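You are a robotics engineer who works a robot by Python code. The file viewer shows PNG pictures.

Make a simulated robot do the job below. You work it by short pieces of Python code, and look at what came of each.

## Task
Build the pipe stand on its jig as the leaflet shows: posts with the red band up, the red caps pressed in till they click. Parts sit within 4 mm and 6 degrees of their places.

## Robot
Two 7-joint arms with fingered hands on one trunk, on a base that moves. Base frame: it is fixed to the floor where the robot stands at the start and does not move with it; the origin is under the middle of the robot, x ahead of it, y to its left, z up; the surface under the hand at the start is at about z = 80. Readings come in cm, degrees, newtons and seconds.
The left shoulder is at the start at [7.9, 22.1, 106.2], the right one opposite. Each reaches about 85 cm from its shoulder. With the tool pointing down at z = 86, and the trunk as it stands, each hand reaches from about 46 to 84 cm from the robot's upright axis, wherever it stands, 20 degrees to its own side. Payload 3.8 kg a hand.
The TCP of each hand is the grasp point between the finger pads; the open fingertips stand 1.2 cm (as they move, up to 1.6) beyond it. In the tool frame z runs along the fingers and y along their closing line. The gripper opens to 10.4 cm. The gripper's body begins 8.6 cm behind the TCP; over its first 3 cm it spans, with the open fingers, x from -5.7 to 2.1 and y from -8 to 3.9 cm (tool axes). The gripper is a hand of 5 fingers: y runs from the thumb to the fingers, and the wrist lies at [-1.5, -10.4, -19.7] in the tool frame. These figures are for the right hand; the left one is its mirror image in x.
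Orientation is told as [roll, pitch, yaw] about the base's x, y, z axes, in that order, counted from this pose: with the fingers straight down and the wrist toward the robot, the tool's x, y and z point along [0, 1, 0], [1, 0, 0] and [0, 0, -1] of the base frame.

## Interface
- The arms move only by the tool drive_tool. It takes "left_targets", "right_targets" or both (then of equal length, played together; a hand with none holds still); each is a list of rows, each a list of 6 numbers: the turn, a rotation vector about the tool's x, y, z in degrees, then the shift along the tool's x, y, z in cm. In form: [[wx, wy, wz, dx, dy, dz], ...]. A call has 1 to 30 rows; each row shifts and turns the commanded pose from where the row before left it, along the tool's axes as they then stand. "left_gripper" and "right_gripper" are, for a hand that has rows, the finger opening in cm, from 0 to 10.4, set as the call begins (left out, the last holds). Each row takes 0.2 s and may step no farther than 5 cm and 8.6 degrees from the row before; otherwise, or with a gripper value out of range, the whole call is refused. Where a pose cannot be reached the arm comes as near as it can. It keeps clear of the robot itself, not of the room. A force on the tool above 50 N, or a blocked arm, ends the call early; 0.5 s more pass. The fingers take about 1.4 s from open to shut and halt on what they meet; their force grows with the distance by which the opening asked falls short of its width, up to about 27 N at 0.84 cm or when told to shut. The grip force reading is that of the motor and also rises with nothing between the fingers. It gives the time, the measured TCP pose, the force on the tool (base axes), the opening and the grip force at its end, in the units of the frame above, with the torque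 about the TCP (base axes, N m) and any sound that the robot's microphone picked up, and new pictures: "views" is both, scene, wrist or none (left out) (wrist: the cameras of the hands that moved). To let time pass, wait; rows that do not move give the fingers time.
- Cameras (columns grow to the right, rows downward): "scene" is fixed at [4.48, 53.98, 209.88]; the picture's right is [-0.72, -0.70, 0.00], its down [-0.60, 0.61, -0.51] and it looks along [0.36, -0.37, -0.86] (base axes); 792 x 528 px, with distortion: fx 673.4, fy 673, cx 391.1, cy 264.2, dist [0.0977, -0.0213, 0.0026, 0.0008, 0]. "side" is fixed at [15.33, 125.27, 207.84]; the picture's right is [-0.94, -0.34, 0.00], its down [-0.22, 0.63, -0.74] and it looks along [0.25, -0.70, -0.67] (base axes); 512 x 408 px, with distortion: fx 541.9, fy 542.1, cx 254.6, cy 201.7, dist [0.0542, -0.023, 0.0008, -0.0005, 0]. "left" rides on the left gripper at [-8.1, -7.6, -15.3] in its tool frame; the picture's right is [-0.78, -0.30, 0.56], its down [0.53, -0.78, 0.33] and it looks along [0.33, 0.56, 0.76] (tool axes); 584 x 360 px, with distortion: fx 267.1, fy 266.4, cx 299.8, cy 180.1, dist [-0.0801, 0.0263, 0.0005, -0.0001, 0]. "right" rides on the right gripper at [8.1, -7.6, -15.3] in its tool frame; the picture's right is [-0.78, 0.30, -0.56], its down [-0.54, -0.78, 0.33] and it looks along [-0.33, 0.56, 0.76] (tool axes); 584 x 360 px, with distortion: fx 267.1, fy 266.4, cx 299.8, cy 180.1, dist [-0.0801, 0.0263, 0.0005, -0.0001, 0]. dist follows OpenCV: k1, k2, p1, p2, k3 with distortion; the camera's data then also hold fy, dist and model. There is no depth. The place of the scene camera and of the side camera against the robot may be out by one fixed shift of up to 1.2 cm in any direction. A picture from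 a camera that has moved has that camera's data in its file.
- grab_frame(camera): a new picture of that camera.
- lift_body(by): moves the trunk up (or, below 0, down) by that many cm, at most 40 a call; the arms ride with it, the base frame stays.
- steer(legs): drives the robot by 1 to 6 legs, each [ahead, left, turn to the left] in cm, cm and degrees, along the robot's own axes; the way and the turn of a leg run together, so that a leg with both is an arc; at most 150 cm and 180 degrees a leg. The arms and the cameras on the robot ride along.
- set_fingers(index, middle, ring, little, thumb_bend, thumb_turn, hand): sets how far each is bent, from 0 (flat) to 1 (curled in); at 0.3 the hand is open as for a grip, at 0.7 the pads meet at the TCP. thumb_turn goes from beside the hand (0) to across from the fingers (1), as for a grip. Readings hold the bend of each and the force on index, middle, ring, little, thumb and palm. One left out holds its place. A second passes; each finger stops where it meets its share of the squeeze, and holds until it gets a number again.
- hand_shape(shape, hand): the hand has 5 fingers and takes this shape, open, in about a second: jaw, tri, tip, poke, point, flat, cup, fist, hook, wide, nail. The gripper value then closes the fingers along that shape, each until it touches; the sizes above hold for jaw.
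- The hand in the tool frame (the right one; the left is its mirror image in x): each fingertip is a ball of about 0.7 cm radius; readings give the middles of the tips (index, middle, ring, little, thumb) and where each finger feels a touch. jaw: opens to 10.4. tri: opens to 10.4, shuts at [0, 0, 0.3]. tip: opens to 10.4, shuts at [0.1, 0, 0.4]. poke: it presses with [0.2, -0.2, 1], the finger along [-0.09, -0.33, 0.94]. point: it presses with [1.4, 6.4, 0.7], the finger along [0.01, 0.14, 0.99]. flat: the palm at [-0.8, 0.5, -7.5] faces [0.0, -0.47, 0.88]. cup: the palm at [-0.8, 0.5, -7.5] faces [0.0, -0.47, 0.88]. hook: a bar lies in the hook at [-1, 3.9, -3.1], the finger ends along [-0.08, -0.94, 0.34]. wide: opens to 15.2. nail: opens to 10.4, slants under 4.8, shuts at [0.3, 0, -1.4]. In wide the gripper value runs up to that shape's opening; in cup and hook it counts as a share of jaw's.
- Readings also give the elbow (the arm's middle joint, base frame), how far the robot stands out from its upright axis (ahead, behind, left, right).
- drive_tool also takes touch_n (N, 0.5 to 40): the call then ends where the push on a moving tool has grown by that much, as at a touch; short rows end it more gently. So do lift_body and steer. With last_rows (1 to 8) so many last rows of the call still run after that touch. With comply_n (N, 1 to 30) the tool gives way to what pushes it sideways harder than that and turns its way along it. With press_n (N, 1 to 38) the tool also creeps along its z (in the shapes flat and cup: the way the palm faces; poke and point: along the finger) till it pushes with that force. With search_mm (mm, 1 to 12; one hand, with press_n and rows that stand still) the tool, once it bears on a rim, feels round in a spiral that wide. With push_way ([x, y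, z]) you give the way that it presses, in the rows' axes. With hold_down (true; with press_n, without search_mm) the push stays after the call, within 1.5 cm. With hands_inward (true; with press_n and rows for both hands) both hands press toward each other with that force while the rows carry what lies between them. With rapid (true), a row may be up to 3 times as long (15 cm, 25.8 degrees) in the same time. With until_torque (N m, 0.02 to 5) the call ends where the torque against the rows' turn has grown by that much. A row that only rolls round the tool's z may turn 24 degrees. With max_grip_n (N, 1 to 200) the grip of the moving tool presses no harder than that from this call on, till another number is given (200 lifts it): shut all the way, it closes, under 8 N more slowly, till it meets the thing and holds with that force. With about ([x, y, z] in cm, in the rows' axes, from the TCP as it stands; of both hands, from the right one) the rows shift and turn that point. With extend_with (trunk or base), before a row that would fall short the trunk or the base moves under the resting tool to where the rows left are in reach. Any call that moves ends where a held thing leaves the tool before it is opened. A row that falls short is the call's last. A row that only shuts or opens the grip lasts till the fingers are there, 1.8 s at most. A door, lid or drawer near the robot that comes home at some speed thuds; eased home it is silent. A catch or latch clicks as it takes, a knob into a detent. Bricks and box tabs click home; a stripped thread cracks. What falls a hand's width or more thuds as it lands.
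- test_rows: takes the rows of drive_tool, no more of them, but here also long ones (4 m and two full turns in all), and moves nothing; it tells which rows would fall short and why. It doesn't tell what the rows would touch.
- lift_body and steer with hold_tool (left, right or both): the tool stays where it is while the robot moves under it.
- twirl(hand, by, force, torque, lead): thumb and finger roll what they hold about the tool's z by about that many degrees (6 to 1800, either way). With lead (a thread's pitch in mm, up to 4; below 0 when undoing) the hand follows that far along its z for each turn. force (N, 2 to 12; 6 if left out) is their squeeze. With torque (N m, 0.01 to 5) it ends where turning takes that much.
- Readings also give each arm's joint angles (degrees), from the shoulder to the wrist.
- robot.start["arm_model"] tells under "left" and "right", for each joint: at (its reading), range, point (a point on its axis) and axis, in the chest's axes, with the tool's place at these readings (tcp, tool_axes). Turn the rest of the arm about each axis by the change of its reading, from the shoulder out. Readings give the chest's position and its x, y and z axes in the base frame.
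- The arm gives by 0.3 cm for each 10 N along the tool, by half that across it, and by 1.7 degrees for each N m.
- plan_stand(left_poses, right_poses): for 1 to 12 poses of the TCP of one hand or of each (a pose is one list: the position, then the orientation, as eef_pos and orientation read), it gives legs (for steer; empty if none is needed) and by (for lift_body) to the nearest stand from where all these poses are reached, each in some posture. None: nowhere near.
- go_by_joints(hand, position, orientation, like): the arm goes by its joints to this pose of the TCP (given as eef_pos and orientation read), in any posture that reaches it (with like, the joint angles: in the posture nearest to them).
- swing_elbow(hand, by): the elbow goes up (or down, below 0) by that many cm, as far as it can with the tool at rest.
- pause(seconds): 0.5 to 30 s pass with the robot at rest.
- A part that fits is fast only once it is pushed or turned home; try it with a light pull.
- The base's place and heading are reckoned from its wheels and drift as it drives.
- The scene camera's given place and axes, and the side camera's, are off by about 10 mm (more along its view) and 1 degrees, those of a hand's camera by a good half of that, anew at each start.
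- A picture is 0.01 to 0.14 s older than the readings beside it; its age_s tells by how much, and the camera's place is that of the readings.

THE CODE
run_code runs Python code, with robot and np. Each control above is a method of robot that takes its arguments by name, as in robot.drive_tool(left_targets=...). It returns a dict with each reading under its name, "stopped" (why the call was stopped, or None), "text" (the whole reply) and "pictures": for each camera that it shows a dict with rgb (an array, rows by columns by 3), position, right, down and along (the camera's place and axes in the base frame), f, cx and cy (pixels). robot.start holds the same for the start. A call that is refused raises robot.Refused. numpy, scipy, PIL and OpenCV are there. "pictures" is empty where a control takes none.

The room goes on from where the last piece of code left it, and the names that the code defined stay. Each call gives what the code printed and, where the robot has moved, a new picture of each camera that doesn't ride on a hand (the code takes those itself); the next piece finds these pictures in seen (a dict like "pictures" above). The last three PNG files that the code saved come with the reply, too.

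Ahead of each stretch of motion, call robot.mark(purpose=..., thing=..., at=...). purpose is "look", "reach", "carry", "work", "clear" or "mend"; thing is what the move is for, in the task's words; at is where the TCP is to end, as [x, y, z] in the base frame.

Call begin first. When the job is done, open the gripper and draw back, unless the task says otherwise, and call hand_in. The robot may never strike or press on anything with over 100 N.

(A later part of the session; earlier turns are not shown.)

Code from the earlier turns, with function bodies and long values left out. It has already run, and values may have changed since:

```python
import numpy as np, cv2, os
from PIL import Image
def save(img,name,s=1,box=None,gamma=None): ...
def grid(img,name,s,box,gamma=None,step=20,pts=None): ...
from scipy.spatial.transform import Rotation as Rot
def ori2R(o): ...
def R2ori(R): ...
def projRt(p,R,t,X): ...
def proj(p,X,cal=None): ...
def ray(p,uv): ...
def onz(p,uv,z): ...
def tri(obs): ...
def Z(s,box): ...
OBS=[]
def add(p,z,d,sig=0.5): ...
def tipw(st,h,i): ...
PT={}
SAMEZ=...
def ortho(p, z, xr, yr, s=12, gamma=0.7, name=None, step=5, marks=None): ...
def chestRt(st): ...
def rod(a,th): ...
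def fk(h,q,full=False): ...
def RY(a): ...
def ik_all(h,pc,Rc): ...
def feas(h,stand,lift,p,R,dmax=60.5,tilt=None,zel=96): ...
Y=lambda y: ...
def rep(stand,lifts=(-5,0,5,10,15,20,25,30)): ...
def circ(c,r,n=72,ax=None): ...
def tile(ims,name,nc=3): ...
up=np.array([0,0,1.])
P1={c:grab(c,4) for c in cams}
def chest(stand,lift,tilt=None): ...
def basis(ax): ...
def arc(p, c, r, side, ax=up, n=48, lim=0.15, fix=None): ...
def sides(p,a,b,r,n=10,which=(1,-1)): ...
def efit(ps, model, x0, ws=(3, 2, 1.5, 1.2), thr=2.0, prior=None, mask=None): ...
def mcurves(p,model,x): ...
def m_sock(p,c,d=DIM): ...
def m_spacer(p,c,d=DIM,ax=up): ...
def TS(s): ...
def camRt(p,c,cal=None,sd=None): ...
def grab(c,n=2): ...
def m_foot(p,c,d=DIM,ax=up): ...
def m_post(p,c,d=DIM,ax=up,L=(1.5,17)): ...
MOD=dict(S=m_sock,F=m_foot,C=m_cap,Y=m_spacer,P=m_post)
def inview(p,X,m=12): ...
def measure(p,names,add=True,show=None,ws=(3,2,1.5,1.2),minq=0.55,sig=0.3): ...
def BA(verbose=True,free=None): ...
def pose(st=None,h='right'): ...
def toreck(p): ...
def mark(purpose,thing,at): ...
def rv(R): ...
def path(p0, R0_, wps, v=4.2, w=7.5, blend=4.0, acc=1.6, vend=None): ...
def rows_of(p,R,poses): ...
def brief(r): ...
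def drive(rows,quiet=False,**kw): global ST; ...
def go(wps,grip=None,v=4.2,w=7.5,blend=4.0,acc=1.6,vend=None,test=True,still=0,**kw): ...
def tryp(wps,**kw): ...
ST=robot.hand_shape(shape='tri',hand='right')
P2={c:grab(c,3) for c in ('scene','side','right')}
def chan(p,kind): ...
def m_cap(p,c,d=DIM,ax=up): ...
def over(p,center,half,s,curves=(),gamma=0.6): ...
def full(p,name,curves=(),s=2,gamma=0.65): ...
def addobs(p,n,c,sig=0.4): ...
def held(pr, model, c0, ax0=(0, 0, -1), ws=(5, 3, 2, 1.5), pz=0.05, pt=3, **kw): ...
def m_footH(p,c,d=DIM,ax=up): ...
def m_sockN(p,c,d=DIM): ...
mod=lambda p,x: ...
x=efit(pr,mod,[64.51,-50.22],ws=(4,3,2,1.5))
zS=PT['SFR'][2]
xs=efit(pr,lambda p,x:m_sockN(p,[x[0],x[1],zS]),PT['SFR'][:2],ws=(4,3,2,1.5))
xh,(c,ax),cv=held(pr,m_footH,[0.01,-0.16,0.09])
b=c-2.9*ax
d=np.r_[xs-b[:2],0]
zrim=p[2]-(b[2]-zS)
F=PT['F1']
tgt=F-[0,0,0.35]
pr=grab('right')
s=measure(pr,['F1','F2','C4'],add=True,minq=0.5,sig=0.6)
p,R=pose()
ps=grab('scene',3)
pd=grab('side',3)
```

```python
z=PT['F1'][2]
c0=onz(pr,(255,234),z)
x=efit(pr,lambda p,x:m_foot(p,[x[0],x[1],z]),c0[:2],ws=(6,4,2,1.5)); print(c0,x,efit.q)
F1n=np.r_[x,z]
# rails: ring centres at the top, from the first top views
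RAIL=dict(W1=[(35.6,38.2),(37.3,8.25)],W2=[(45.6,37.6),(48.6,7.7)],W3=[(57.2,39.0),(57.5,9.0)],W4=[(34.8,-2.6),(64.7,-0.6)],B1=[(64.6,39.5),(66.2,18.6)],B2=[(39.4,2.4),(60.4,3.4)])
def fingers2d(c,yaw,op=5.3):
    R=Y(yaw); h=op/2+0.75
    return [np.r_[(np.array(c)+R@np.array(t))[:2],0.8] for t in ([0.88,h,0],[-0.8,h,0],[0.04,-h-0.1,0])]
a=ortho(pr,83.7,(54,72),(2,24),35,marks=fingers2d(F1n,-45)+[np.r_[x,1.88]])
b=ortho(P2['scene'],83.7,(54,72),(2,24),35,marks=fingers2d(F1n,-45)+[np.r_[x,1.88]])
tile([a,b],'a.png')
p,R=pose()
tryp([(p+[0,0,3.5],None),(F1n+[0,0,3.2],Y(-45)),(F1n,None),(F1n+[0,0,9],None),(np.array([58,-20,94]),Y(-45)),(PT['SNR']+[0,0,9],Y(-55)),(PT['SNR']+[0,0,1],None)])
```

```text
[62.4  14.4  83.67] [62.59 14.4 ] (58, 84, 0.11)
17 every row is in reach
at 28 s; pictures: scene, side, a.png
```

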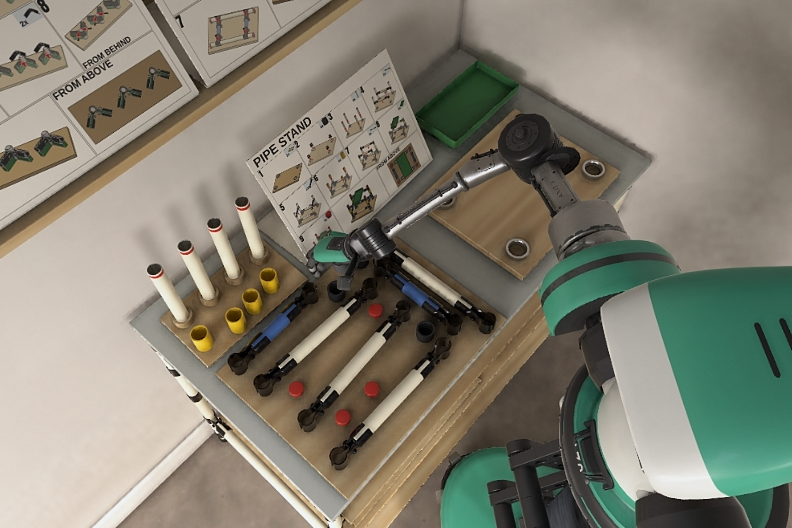

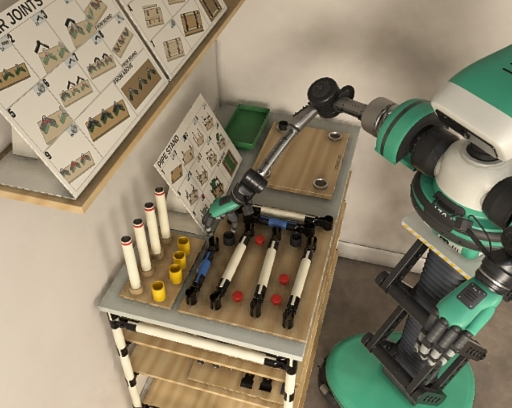

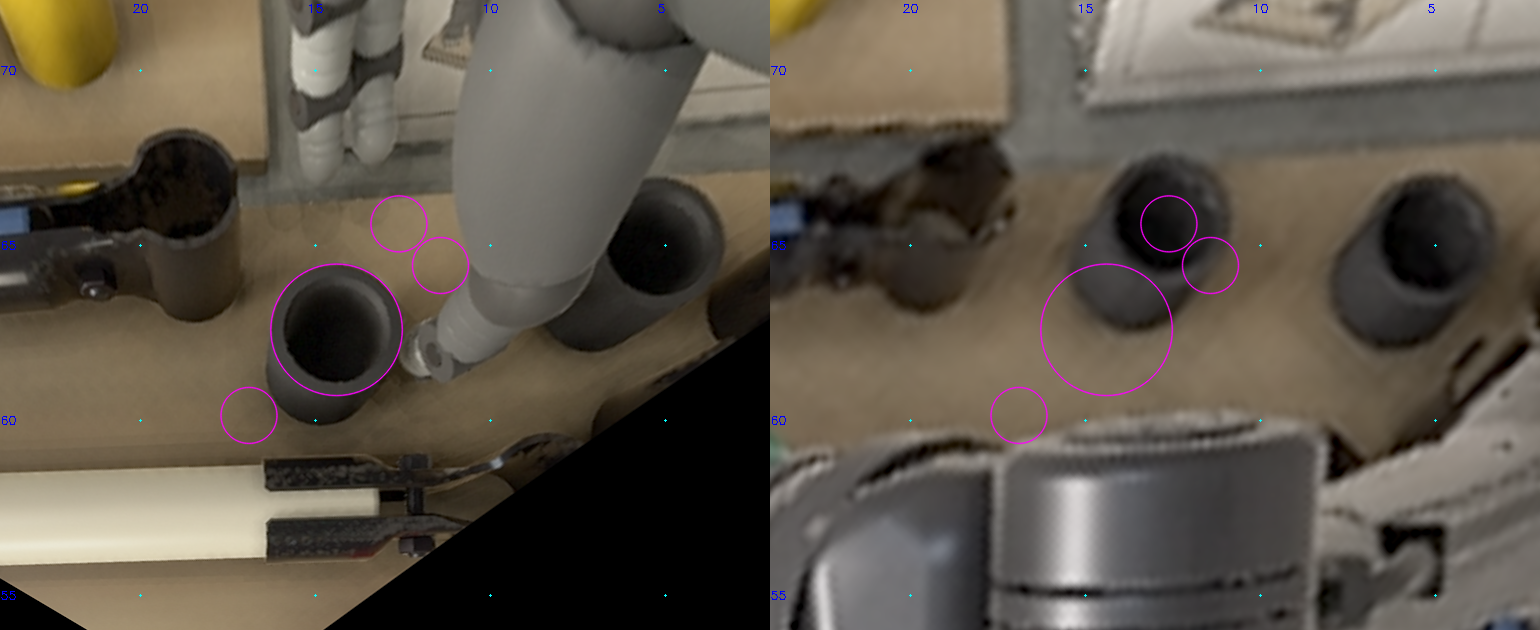

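```python
def brief(r):
    p,R=pose(r)
    extra=[l for l in r['text'].split('\n') if not l.startswith(('left_','right_','right joints','trunk','robot x','stands out','chest','t:','stopped in'))]
    print('t %.1f'%r['t'],'p',p,'ori',R2ori(R),'F',r['right_wrist_force'],'T',r['right_ft_torque'],'w',r['right_width'],'g',r['right_grasp_force'],'ff',r['right_finger forces'],'el',r['right_elbow'],'q',r['right_joint angles'],'|',(r['stopped'] or '')[:90],extra)
brief(ST)
OBS[:]=[(o[0],'oF1' if o[1]=='F1' else o[1],o[2],o[3]) for o in OBS]; PT['oF1']=PT['F1'].copy(); SAMEZ[2].append('oF1'); PT['F1']=F1n
p,R=pose()
mark('mend','foot',F1n)
go([(p+[0,0,4.5],None),(F1n+[0,0,4],Y(-52))],blend=1.5,v=3.5,w=7)
pr=grab('right'); s=measure(pr,['F1','F2'],add=False,minq=0.4)
full(pr,'a.png',[circ(F1n,1.88),circ(PT['F2'],1.88)],s=1.5)
```

```text
t 27.6 p [65.76 12.58 83.16] ori [ 0.    0.1  20.02] F [0.1, 0.6, 0.4] T [-0.01, 0.0, -0.01] w 5.33 g 0.1 ff [0.0, 0.1, 0.0, 0.0, 0.0, 0.0] el [41.02, -17.61, 120.37] q [38.2, 86.0, -67.6, 97.1, 38.6, -38.6, 75.1] |  []
t 30.6 p [62.66 14.48 87.58] ori [  0.1   -0.3  -52.08] F [-0.2, 0.2, -0.3] T [-0.01, 0.02, -0.01] w 5.33 g 0.1 ff [0.1, 0.0, 0.0, 0.0, 0.0, 0.0] el [43.37, -9.95, 114.89] q [49.8, 66.6, -61.8, 92.0, 43.9, -101.4, 127.8] |  []
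  right F1 [62.57 14.59] d [-0.02  0.19] (64, 84, 0.11) 
  right F2 [65.07  5.33] d [-0.08  0.24] (20, 84, 0.26) BAD
at 31 s; pictures: scene, side, a.png
```

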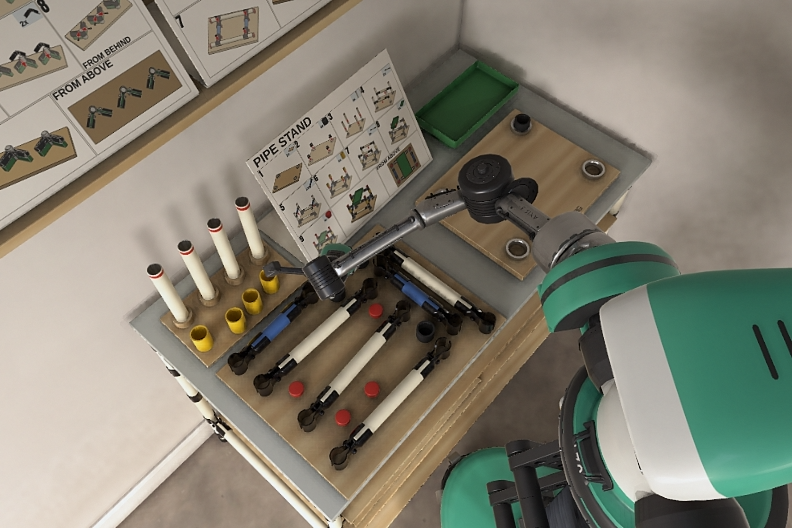

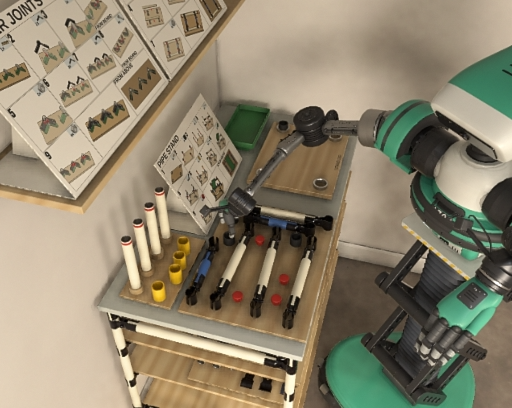

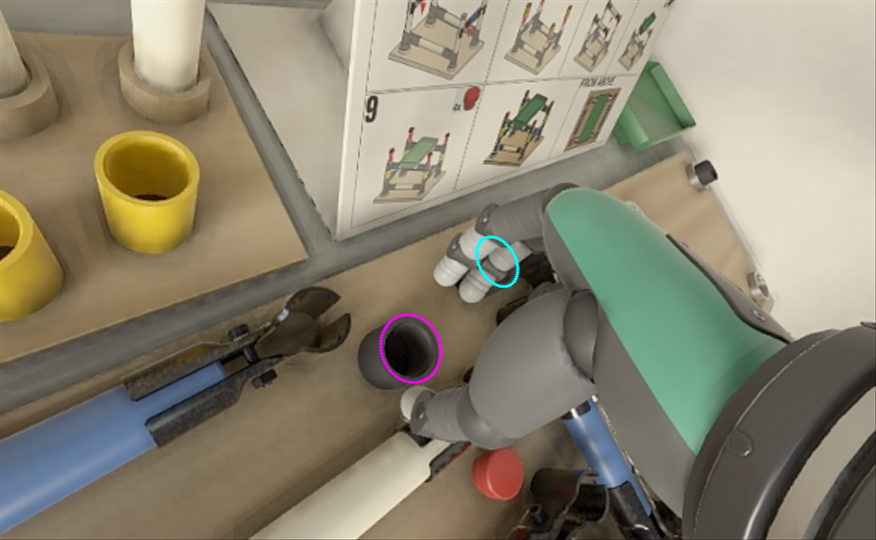

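```python
prev=[o[0] for o in OBS if o[1]=='F2' and o[0].get('stand')==1 and o[0]['cam']=='right'][-1]
addobs(prev,'F1',F1n,0.5); addobs(pr,'F1',s['F1'],0.5)
BA(['F1','SFR'])
def pick(n,yaw,dz,force,thing,op=None,fit=True):
    global pr
    F=measure(pr,[n],add=False,minq=0.35)[n] if fit else PT[n]
    tgt=F+[0,0,dz]; mark('reach',thing,tgt)
    go([(tgt,Y(yaw))],v=1.5,acc=0.9,vend=0.5)
    f=np.linalg.norm(ST['right_wrist_force']); assert f<4,f
    drive([[0]*6],right_gripper=0,max_grip_n=force); print(ST['right_fingertips'])
    pr=grab('right'); p,R=pose()
    x=efit(pr,lambda q,x:MOD[n[0]](q,[x[0],x[1],F[2]]),F[:2],ws=(6,4,2,1.5)); c=R.T@(np.r_[x,F[2]]-p); print('in tool',c,efit.q); return c
ch=pick('F1',-52,-0.3,12,'foot')
assert min(ST['right_finger forces'][i] for i in (0,1,4))>1
S=PT['SNR']; p,R=pose(); hov=S+[0,0,2.9+1.8+ch[2]]
mark('carry','foot',hov-[0,0,3])
go([(p+[0,0,9],None),(np.array([59,-22,94]),Y(-50)),(hov+[0,0,5],Y(-55)),(hov,None)],v=4.5)
def lookfoot(n):
    global pr
    pr=grab('right'); zS=PT[n][2]
    xs=efit(pr,lambda p,x:m_sockN(p,[x[0],x[1],zS]),PT[n][:2],ws=(5,3,2,1.5)); print('socket',xs,xs-PT[n][:2],efit.q)
    xh,(c,ax),cv=held(pr,m_footH,ch); b=c-2.9*ax; print('held',xh,efit.q,'bottom',b,'shift',xs-b[:2])
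    Image.fromarray(over(pr,np.r_[xs,zS+1],(70,60),5,cv+mcurves(pr,lambda p,x:m_sockN(p,[x[0],x[1],zS]),xs))).save('a.png')
    return xs,b
xs,b=lookfoot('SNR')
```

```text
scene [-0.08 -0.85 -0.82 -0.13 -0.03 -0.62] [0.16 0.15 0.13 0.39 0.4  0.27]
side [-0.44  0.18 -0.28  0.2   0.17  0.39] [0.15 0.18 0.18 0.56 0.46 0.47]
left [-0.04  0.42 -0.08 -0.68 -0.41 -0.22] [0.19 0.16 0.13 0.14 0.14 0.15]
right [ 0.12  0.15 -0.01  0.16  0.48 -0.37] [0.1  0.1  0.11 0.09 0.08 0.13]
stand 1 [ 0.5  -0.15  2.16] [0.06 0.15 0.14]
F1 [62.72 14.5  83.61] [0.1  0.09 0.16] ri0.3 ri0.4
SFR [ 65.07 -49.81  82.94] [0.11 0.1  0.18] sc0.3 si0.7 sc0.1 ri0.3
  right F1 [62.72 14.55] d [0.   0.04] (64, 84, 0.2) 
t 32.0 p [62.72 14.64 83.27] ori [ -0.     0.2  -52.14] F [-0.6, -0.3, -0.5] T [-0.02, 0.03, -0.01] w 5.33 g 0.1 ff [0.0, 0.1, 0.0, 0.1, 0.1, 0.0] el [43.14, -8.94, 113.07] q [46.8, 63.4, -62.9, 87.1, 42.0, -96.6, 128.8] |  []
t 33.5 p [62.72 14.64 83.3 ] ori [  0.1    0.3  -52.24] F [0.0, 0.7, -0.1] T [-0.01, 0.0, 0.04] w 3.15 g 7.9 ff [3.1, 4.7, 0.1, 0.0, 7.9, 0.0] el [43.14, -8.94, 113.07] q [46.8, 63.4, -62.8, 87.1, 42.0, -96.6, 128.8] |  []
[[0.89, 2.06, 0.36], [-0.82, 2.23, 0.39], [-2.47, -0.75, -5.71], [-3.52, -0.83, -6.42], [-0.06, -2.49, 0.29]]
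in tool [-0.12 -0.06 -0.31] (39, 84, 0.18)
t 38.2 p [ 44.09 -51.35  87.71] ori [ -0.3   -0.1  -54.74] F [0.2, -0.3, 0.6] T [-0.03, -0.02, -0.02] w 2.98 g 12.1 ff [4.5, 7.3, 0.0, 0.0, 11.6, 0.1] el [21.1, -29.49, 133.11] q [60.1, 138.0, -135.5, 86.2, 42.4, -8.3, 113.0] |  []
socket [ 44.21 -51.32] [ 0.12 -0.15] (42, 72, 0.18)
held [-0.13  0.03 -0.31 -0.88  0.31] (43, 108, 0.11) bottom [ 44.03 -51.49  85.12] shift [0.18 0.17]
at 38 s; pictures: scene, side, a.png
```

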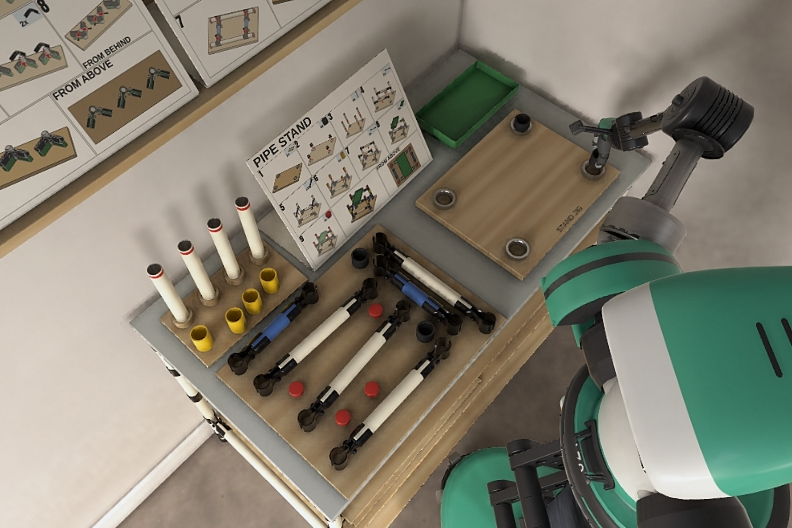

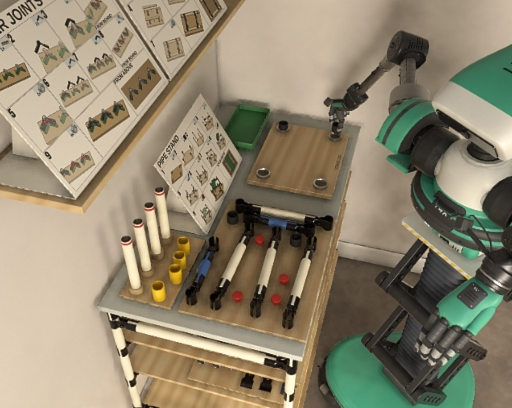

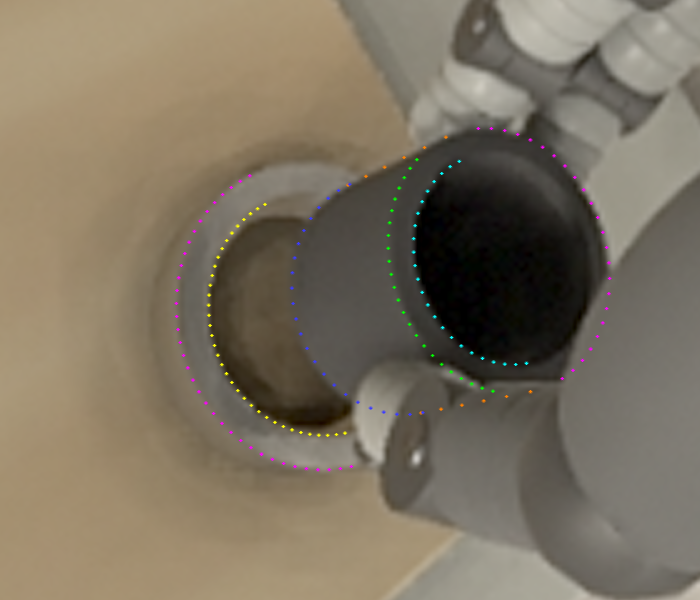

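```python
def placefoot(n,xs,b):
    addobs(pr,n,xs,0.7)
    p,R=pose(); zS=PT[n][2]; q=p+np.r_[xs-b[:2],0]; zrim=p[2]-(b[2]-zS)
    mark('carry','foot',np.r_[q[:2],zrim-1.1])
    go([(np.r_[q[:2],zrim+0.9],None),(np.r_[q[:2],zrim-1.6],None)],v=0.5,acc=0.5,blend=0.3,touch_n=3)
    print('depth',zrim-pose()[0][2],'xy err',pose()[0][:2]-q[:2])
    p2=grab('right'); Image.fromarray(over(p2,np.r_[xs,zS],(70,60),4,[circ(np.r_[xs,zS],2.6)])).save('a.png')
placefoot('SNR',xs,b)
```

```text
t 40.5 p [ 44.39 -51.05  84.3 ] ori [ -0.4   -0.2  -54.74] F [-1.6, -2.2, 1.0] T [-0.02, 0.02, -0.03] w 3.03 g 12.3 ff [3.7, 7.4, 0.1, 0.0, 10.6, 0.1] el [20.7, -30.69, 129.84] q [69.0, 137.1, -139.2, 82.8, 39.3, -11.3, 112.1] | stopped in row 8 (right hand): the force on the tool changed by as much as was asked; the  []
depth 1.224968257689838 xy err [0.12 0.12]
at 41 s; pictures: scene, side, a.png
```

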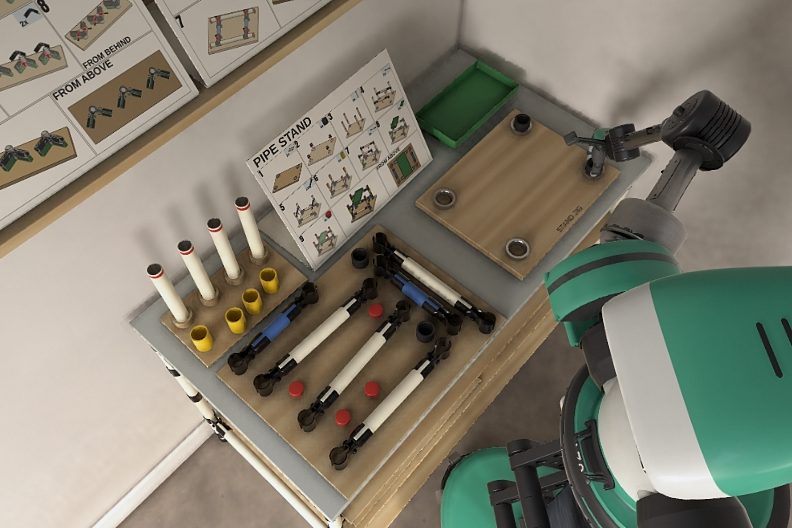

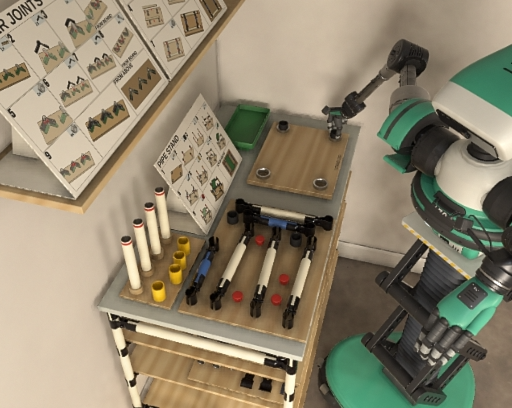

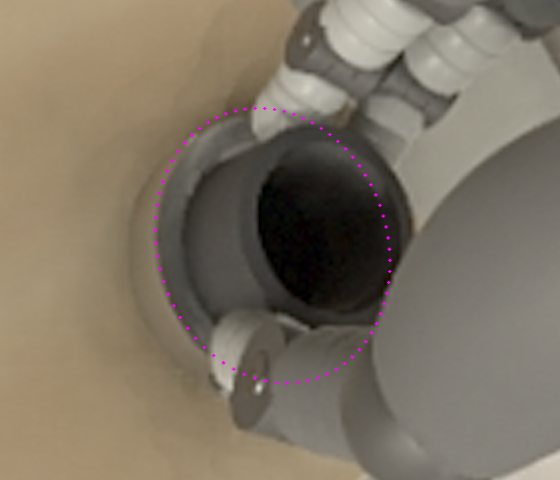

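```python
def release(thing,op,n=1):
    p,R=pose(); mark('clear',thing,p+[0,0,6]); drive([[0]*6]*n,right_gripper=op,quiet=True); return p
p=release('foot',5.3)
F=PT['F2']; mark('reach','foot',F)
go([(p+[0,0,9],None),(np.array([58,-25,94]),Y(-50)),(F+[0,0,9],Y(-35)),(F+[0,0,4],None)],v=4.5)
pr=grab('right'); s=measure(pr,['F2'],minq=0.5,sig=0.5); assert np.linalg.norm(s['F2']-PT['F2'])<0.4
ch=pick('F2',-35,-0.3,12,'foot')
assert min(ST['right_finger forces'][i] for i in (0,1,4))>1
S=PT['SFL']; p,R=pose(); hov=S+[0,0,2.9+1.8+ch[2]]
mark('carry','foot',hov-[0,0,3])
go([(p+[0,0,8],None),(hov+[0,0,4],Y(-45)),(hov,None)],v=4.5)
xs,b=lookfoot('SFL')
```

```text
t 46.6 p [65.13  4.91 87.69] ori [ -0.2    0.   -34.84] F [-0.7, 0.6, 0.1] T [-0.01, 0.01, -0.01] w 5.32 g 0.1 ff [0.1, 0.1, 0.1, 0.1, 0.1, 0.1] el [40.68, -17.98, 121.63] q [33.7, 87.8, -56.6, 102.3, 45.1, -77.9, 115.2] |  []
  right F2 [65.24  5.15] d [ 0.01 -0.03] (50, 84, 0.21) 
  right F2 [65.24  5.15] d [ 0.01 -0.03] (50, 84, 0.21) 
t 48.4 p [65.42  5.19 83.2 ] ori [  0.3   -0.1  -35.34] F [0.5, -0.1, 0.2] T [0.02, -0.01, 0.0] w 5.32 g 0.0 ff [0.0, 0.0, 0.1, 0.0, 0.1, 0.0] el [41.58, -16.49, 119.09] q [31.5, 82.3, -58.1, 96.7, 41.0, -74.9, 117.5] |  []
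t 49.9 p [65.43  5.18 83.23] ori [  0.3   -0.1  -35.34] F [0.1, 0.2, -0.4] T [0.0, 0.0, 0.01] w 3.32 g 7.6 ff [0.9, 1.8, 0.1, 0.0, 2.6, 0.0] el [41.58, -16.49, 119.09] q [31.5, 82.3, -58.1, 96.8, 41.0, -74.9, 117.5] |  []
[[0.87, 2.14, 0.33], [-0.91, 2.34, 0.4], [-2.47, -0.67, -5.55], [-3.54, -0.8, -6.13], [-0.01, -2.46, 0.34]]
in tool [ 0.02 -0.15 -0.38] (20, 84, 0.4)
Traceback (most recent call last):
  File "code31", line 9, in <module>
    assert min(ST['right_finger forces'][i] for i in (0,1,4))>1
           ^^^^^^^^^^^^^^^^^^^^^^^^^^^^^^^^^^^^^^^^^^^^^^^^^^^^
AssertionError
at 50 s; pictures: scene, side
```

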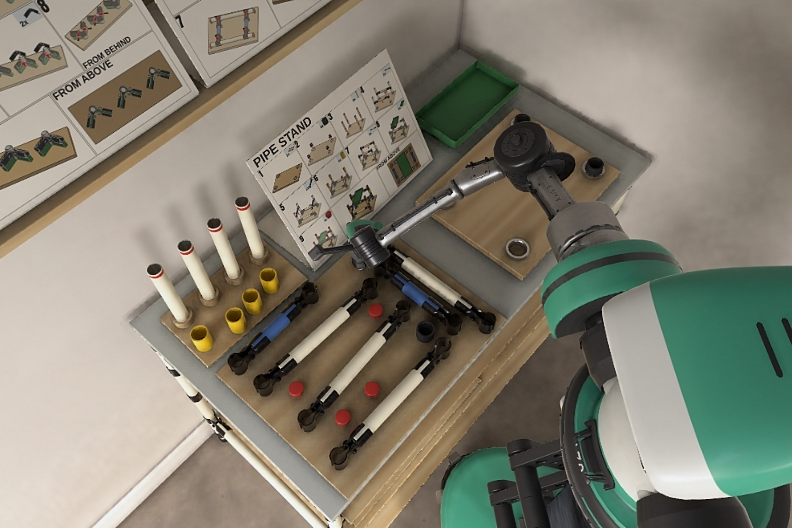

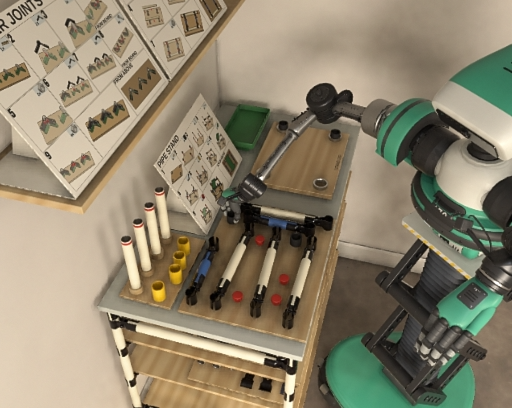

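```python
pr=grab('right'); p,R=pose()
xh,(c,ax),cv=held(pr,m_footH,[0.02,-0.15,-0.38]); print(xh,efit.q)
Image.fromarray(over(pr,c-up,(90,70),4,cv)).save('a.png')
```

```text
[-0.15  0.08 -0.5   0.03 -0.52] (57, 108, 0.12)
at 50 s; pictures: a.png
```

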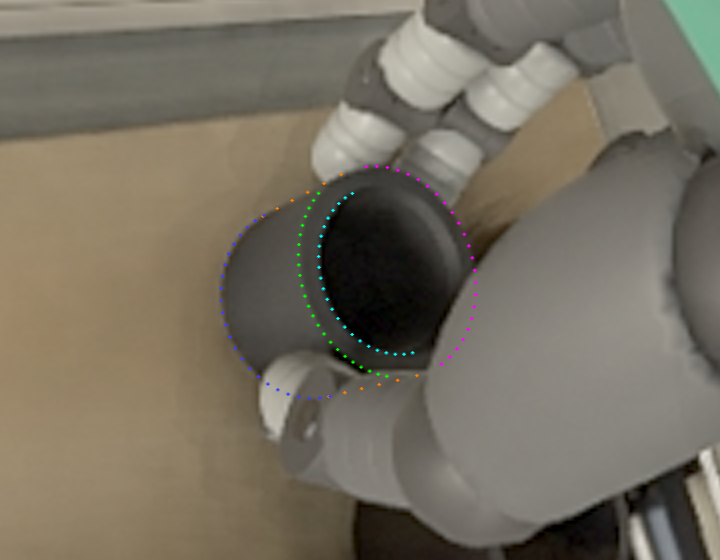

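```python
CMD=None; LOG=[]
def reck(st=None):
    st=st or ST; return np.array(st['right_eef_pos'],float),ori2R(st['right_orientation'])
def drive(rows,quiet=False,**kw):
    global ST,CMD
    if CMD is None: CMD=reck()
    ST=robot.drive_tool(right_targets=rows,**kw)
    p,R=CMD
    for r in rows:
        p=p+R@np.array(r[3:]); R=R@Rot.from_rotvec(r[:3],degrees=True).as_matrix()
    m=reck()
    if ST['stopped'] or 'press_n' in kw or 'comply_n' in kw: CMD=m; e=None
    else: CMD=(p,R); e=np.r_[m[0]-p,rv(m[1]@R.T)]; LOG.append(e)
    if not quiet:
        brief(ST)
        if e is not None: print('   meas-cmd',e)
    return ST
ch=xh[:3]
S=PT['SFL']; p,R=pose(); hov=S+[0,0,2.9+1.8+ch[2]]
mark('carry','foot',hov-[0,0,3])
go([(p+[0,0,8],None),(hov+[0,0,4],Y(-45)),(hov,None)],v=4.5)
xs,b=lookfoot('SFL')
```

```text
t 52.8 p [ 63.14 -19.83  87.22] ori [ -0.    -0.1  -44.84] F [0.6, 1.1, -0.7] T [0.01, -0.03, 0.0] w 2.95 g 12.0 ff [4.2, 6.6, 0.1, 0.0, 11.0, 0.0] el [34.86, -23.17, 132.78] q [31.4, 116.3, -83.8, 104.2, 51.1, -43.4, 123.7] |  []
   meas-cmd [ 0.01  0.03  0.08 -0.07 -0.07  0.16]
socket [ 63.09 -19.83] [-0.04  0.02] (37, 72, 0.2)
held [-0.3  -0.07 -0.49 -0.07  0.55] (43, 108, 0.1) bottom [ 62.9  -19.97  84.81] shift [0.19 0.14]
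at 53 s; pictures: scene, side, a.png
```

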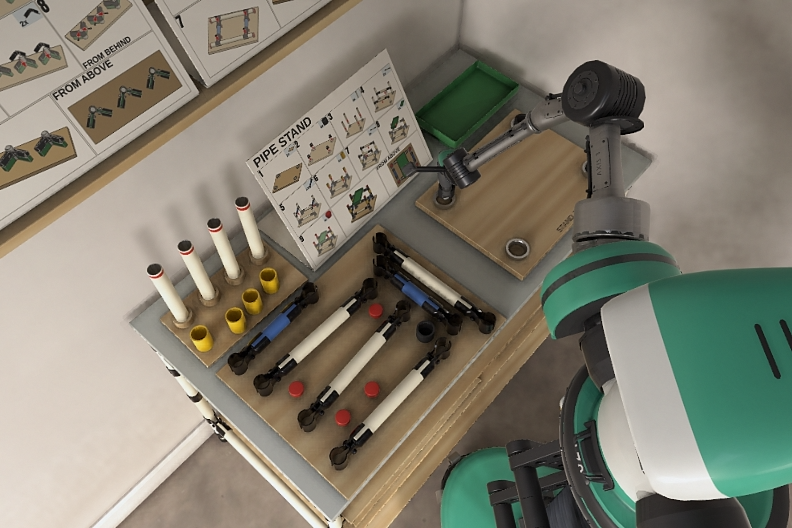

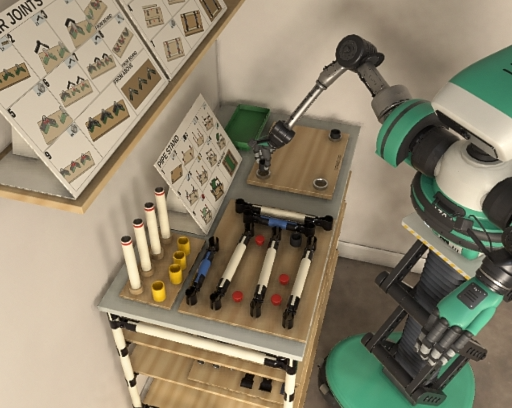

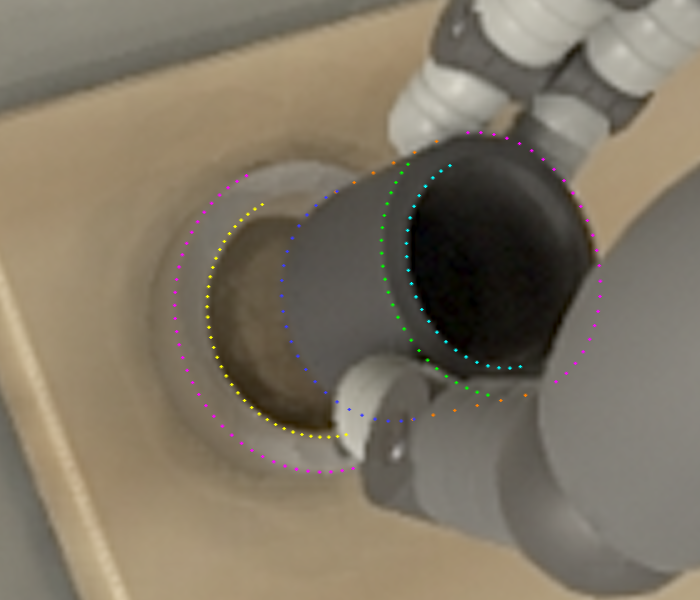

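```python
placefoot('SFL',xs,b)
p,R=pose(); F=PT['F4']; S=PT['SNL']
for y in (60,90,120,-45):
    print(y,end=' '); tryp([(p+[0,0,8],None),(np.array([55,-3,92]),Y((y-45)/2)),(F+[0,0,7],Y(y)),(F,None)])
a=ortho(P1['right'],83.7,(34,54),(-4,16),30,marks=fingers2d(F,120,4.9)+[np.r_[F[:2],1.88]])
b_=ortho(P1['left'],83.7,(34,54),(-4,16),30,marks=fingers2d(F,40,4.9)+[np.r_[F[:2],1.88]])
tile([a,b_],'b.png')
```

```text
t 55.0 p [ 63.3  -19.71  84.36] ori [ -0.    -0.1  -44.84] F [0.2, 0.8, 1.5] T [-0.02, -0.01, -0.01] w 2.93 g 12.0 ff [3.8, 6.9, 0.0, 0.0, 11.6, 0.0] el [35.86, -22.77, 130.74] q [31.0, 111.5, -85.4, 100.6, 48.1, -42.8, 126.7] | stopped in row 8 (right hand): the force on the tool changed by as much as was asked; the  []
depth 0.982839837571035 xy err [-0.03 -0.02]
60 20 every row is in reach
90 24 every row is in reach
120 28 every row is in reach
-45 14 every row is in reach
at 55 s; pictures: scene, side, a.png, b.png
```

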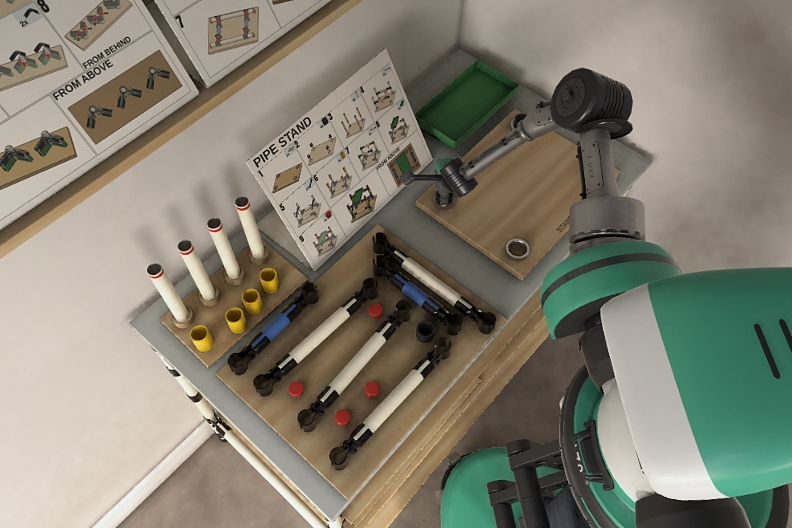

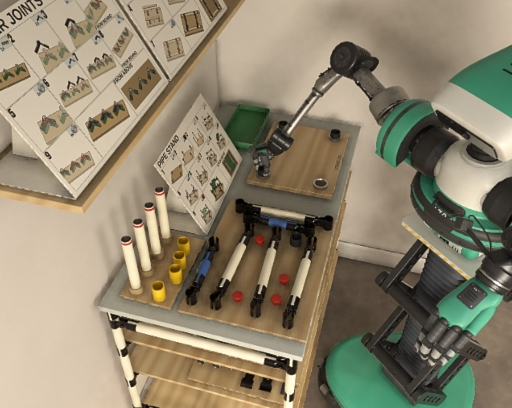

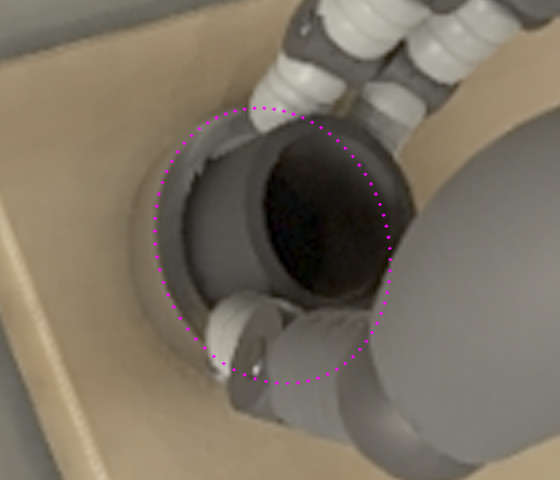

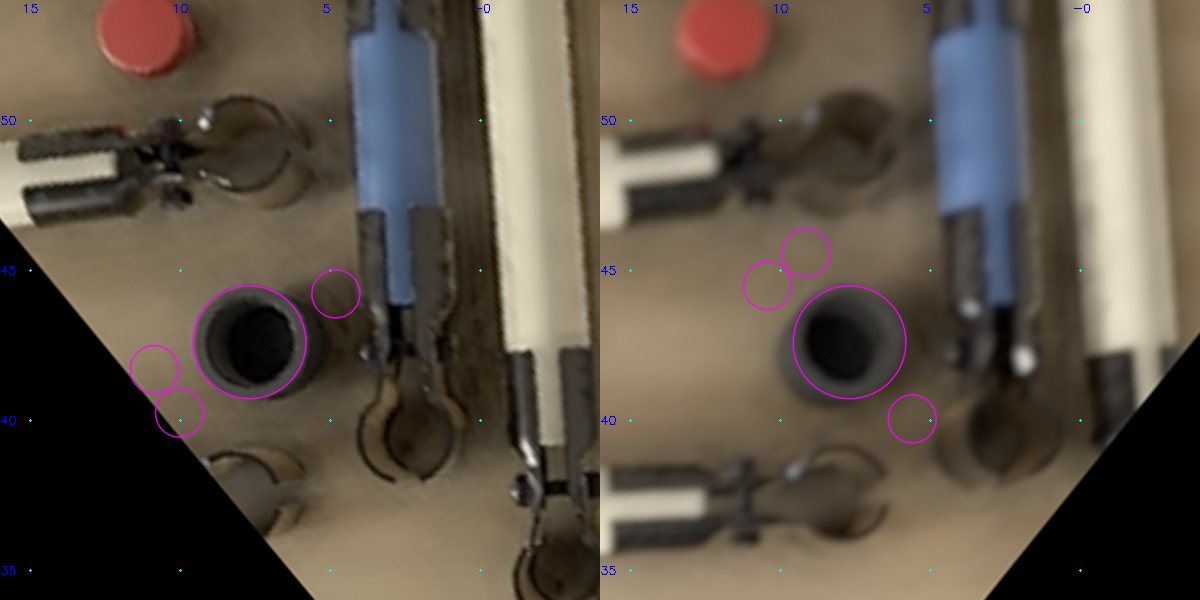

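```python
p=release('foot',4.9)
F=PT['F4']; mark('reach','foot',F)
go([(p+[0,0,8],None),(np.array([54,-2,92]),Y(0)),(F+[0,0,8],Y(38)),(F+[0,0,4],None)],v=4.5)
pr=grab('right'); s=measure(pr,['F4','C4','C3'],minq=0.5,sig=0.6)
a=ortho(pr,84.0,(34,54),(-4,16),30,marks=fingers2d(s['F4'],38,4.9)+[np.r_[s['F4'][:2],1.88]])
tile([a,over(pr,(292,180),(292,180),1.6)],'a.png')
p,R=pose(); S=PT['SNL']
for y in (30,10,-10):
    print(y,end=' '); tryp([(F,None),(F+[0,0,8],None),(np.array([47,-8,91]),Y((y+38)/2)),(S+[0,0,8],Y(y)),(S+[0,0,1],None)])
```

```text
right hand would fall short: row 12, 13, 14 (row 12: joint 4 at its end (1 is at the shoulder); short by 1.1 cm and 2.0 degrees; the last pose is in reach with the trunk moved by 5.0 cm; with extend_with the robot looks for a place from which the rows are in reach)
right fingertips at the last pose, as now bent (base frame): [[44.4, 8.9, 87.2], [45.6, 7.5, 87.2], [43.4, 3.9, 93.4], [43.8, 2.9, 93.8], [39.8, 4.4, 87.3]]
Traceback (most recent call last):
  File "code35", line 4, in <module>
    go([(p+[0,0,8],None),(np.array([54,-2,92]),Y(0)),(F+[0,0,8],Y(38)),(F+[0,0,4],None)],v=4.5)
    ~~^^^^^^^^^^^^^^^^^^^^^^^^^^^^^^^^^^^^^^^^^^^^^^^^^^^^^^^^^^^^^^^^^^^^^^^^^^^^^^^^^^^^^^^^^
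  File "code18", line 55, in go
    if 'short' in t.split('\n')[0] and 'would fall short' in t: print(t); raise RuntimeError('short')
                                                                          ^^^^^^^^^^^^^^^^^^^^^^^^^^^
RuntimeError: short
at 56 s; pictures: scene, side
```

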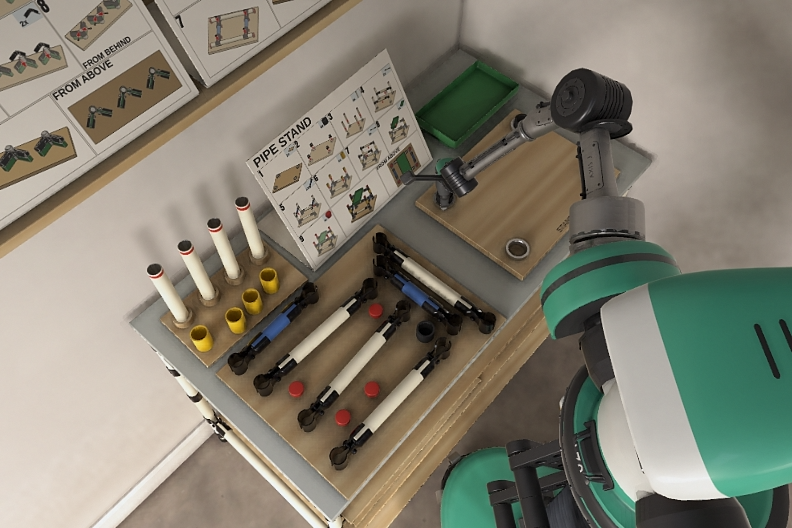

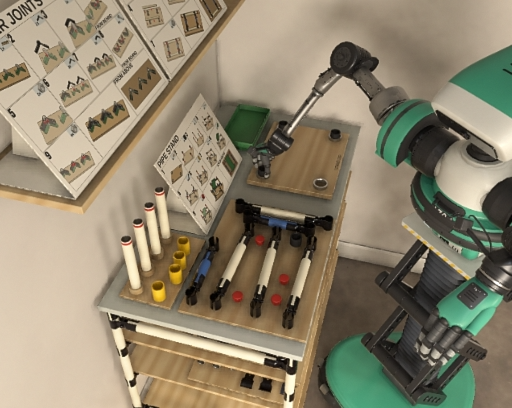

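```python
def lift(by,**kw):
    global ST,CMD
    ST=robot.lift_body(by=by,**kw); CMD=None; brief(ST); print('chest',ST['chest position'],ST['trunk travel left (down, up)'])
p,R=pose(); mark('clear','foot',p+[0,0,8])
lift(8)
p,R=pose()
F=PT['F4']; mark('reach','foot',F)
go([(np.array([54,-2,92]),Y(0)),(F+[0,0,7],Y(38)),(F+[0,0,4],None)],v=4.5)
pr=grab('right'); s=measure(pr,['F4','C4','C3'],minq=0.5,sig=0.6)
a=ortho(pr,84.0,(34,54),(-4,16),30,marks=fingers2d(s['F4'],38,4.9)+[np.r_[s['F4'][:2],1.88]])
tile([a,over(pr,(292,180),(292,180),1.6)],'a.png')
p,R=pose(); S=PT['SNL']
for y in (30,10,-10):
    print(y,end=' '); tryp([(F,None),(F+[0,0,8],None),(np.array([47,-8,91]),Y((y+38)/2)),(S+[0,0,8],Y(y)),(S+[0,0,1],None)])
```

```text
t 58.0 p [ 63.33 -19.88  92.21] ori [ -0.1   -0.1  -44.84] F [0.3, 0.4, 0.3] T [-0.01, -0.03, -0.02] w 4.95 g 0.0 ff [0.0, 0.1, 0.0, 0.0, 0.0, 0.0] el [36.68, -22.89, 138.58] q [23.9, 109.3, -80.9, 98.7, 49.1, -43.2, 127.1] |  []
chest [-3.82, 8.16, 132.17] [-39.0, 6.7]
t 61.2 p [42.57  7.7  87.81] ori [-0.2   0.   37.86] F [0.1, -0.8, 0.6] T [-0.02, 0.02, 0.05] w 4.95 g 0.1 ff [0.0, 0.1, 0.0, 0.1, 0.1, 0.0] el [38.26, -21.38, 133.24] q [19.9, 97.3, -80.7, 131.2, -10.7, -43.6, 111.8] |  []
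   meas-cmd [-0.03  0.    0.2  -0.16 -0.12 -0.14]
  right F4 [42.79  7.73] d [0.18 0.03] (64, 84, 0.1) 
  right C4 [53.36 11.76] d [0. 0.] (0, 48, None) BAD
  right C3 [41.48 24.24] d [ 0.13 -0.11] (26, 48, 0.1) 
30 14 every row is in reach
10 14 every row is in reach
-10 14 every row is in reach
at 61 s; pictures: scene, side, a.png
```

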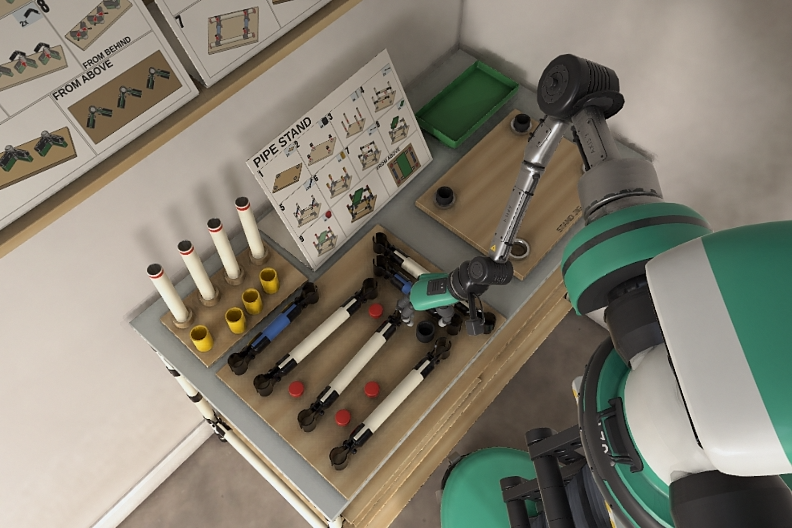

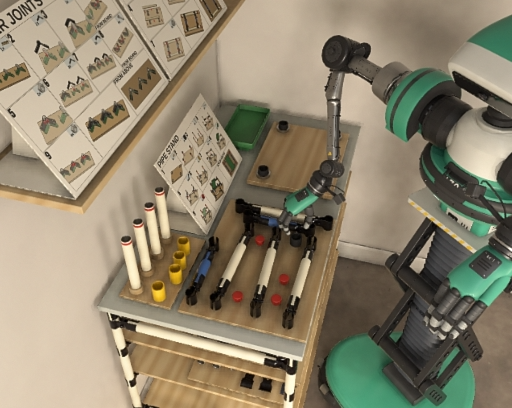

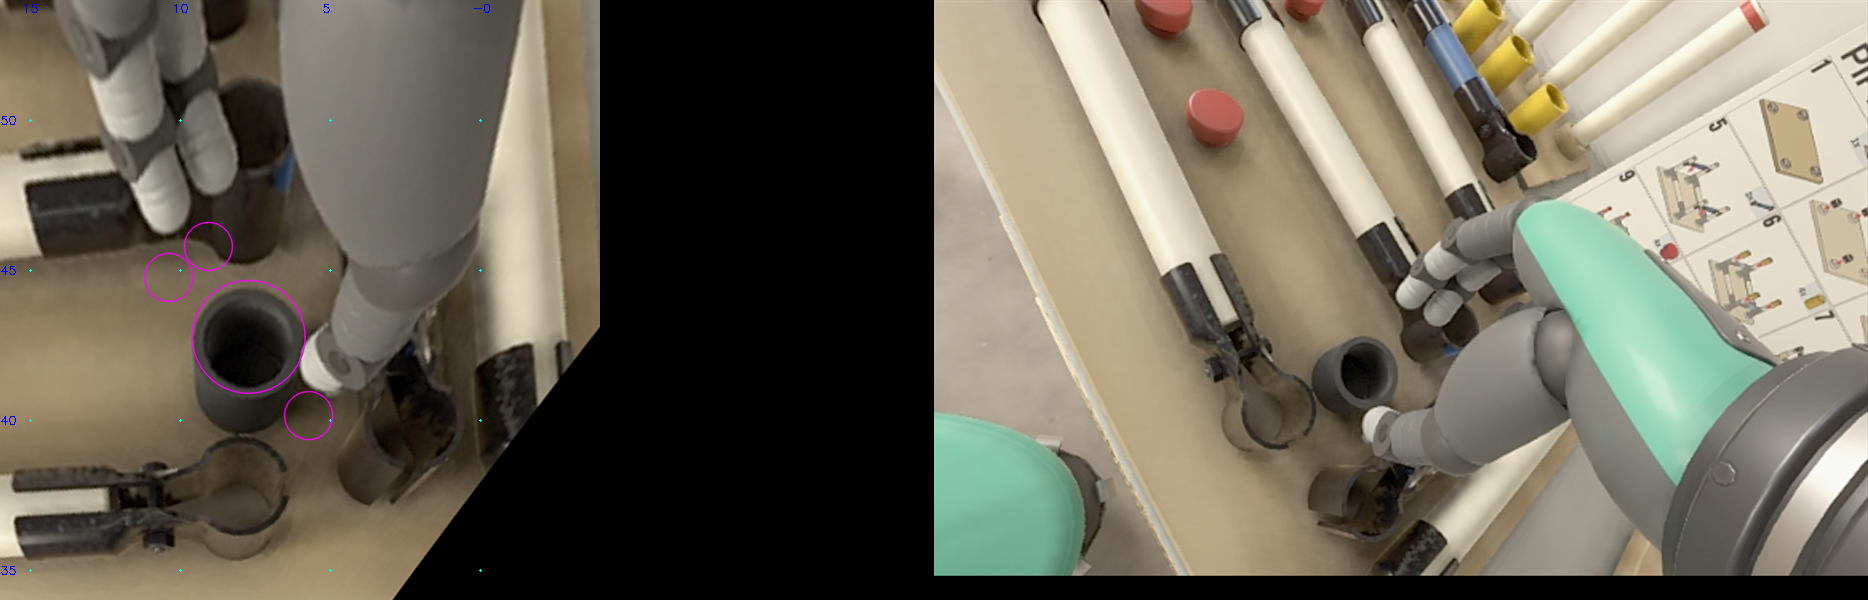

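```python
def pick(n,yaw,dz,force,thing,fit=True):
    global pr
    F=measure(pr,[n],add=False,minq=0.35)[n] if fit else PT[n]
    tgt=F+[0,0,dz]; mark('reach',thing,tgt)
    go([(tgt,Y(yaw))],v=1.5,acc=0.9,vend=0.5)
    f=np.linalg.norm(ST['right_wrist_force']); assert f<4,f
    drive([[0]*6],right_gripper=0,max_grip_n=force); print(ST['right_fingertips'])
    pr=grab('right'); p,R=pose()
    return R.T@(F-p)
ch=pick('F4',38,-0.25,12,'foot')
assert 2.8<ST['right_width']<3.6
S=PT['SNL']; p,R=pose(); hov=S+[0,0,2.9+1.8+ch[2]]
mark('carry','foot',hov-[0,0,3])
go([(p+[0,0,8],None),(hov+[0,0,4],Y(30)),(hov,None)],v=4.5)
ch=np.array([-0.1,0,ch[2]])
xs,b=lookfoot('SNL')
```

```text
right F4 [42.79  7.73] d [0.18 0.03] (64, 84, 0.1) 
t 62.7 p [42.83  8.01 83.36] ori [ 0.3  -0.3  37.96] F [-2.8, -0.2, 4.0] T [0.06, -0.24, 0.03] w 4.89 g 0.1 ff [0.0, 4.7, 0.0, 0.0, 0.0, 0.0] el [39.12, -20.41, 129.36] q [18.3, 89.9, -82.0, 123.1, -15.8, -42.8, 115.1] |  []
   meas-cmd [ 0.03  0.27  0.21  0.26 -0.18 -0.18]
Traceback (most recent call last):
  File "code37", line 11, in <module>
    ch=pick('F4',38,-0.25,12,'foot')
  File "code37", line 7, in pick
    f=np.linalg.norm(ST['right_wrist_force']); assert f<4,f
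                                                      ^^^
AssertionError: 4.886716689148247
at 63 s; pictures: scene, side
```

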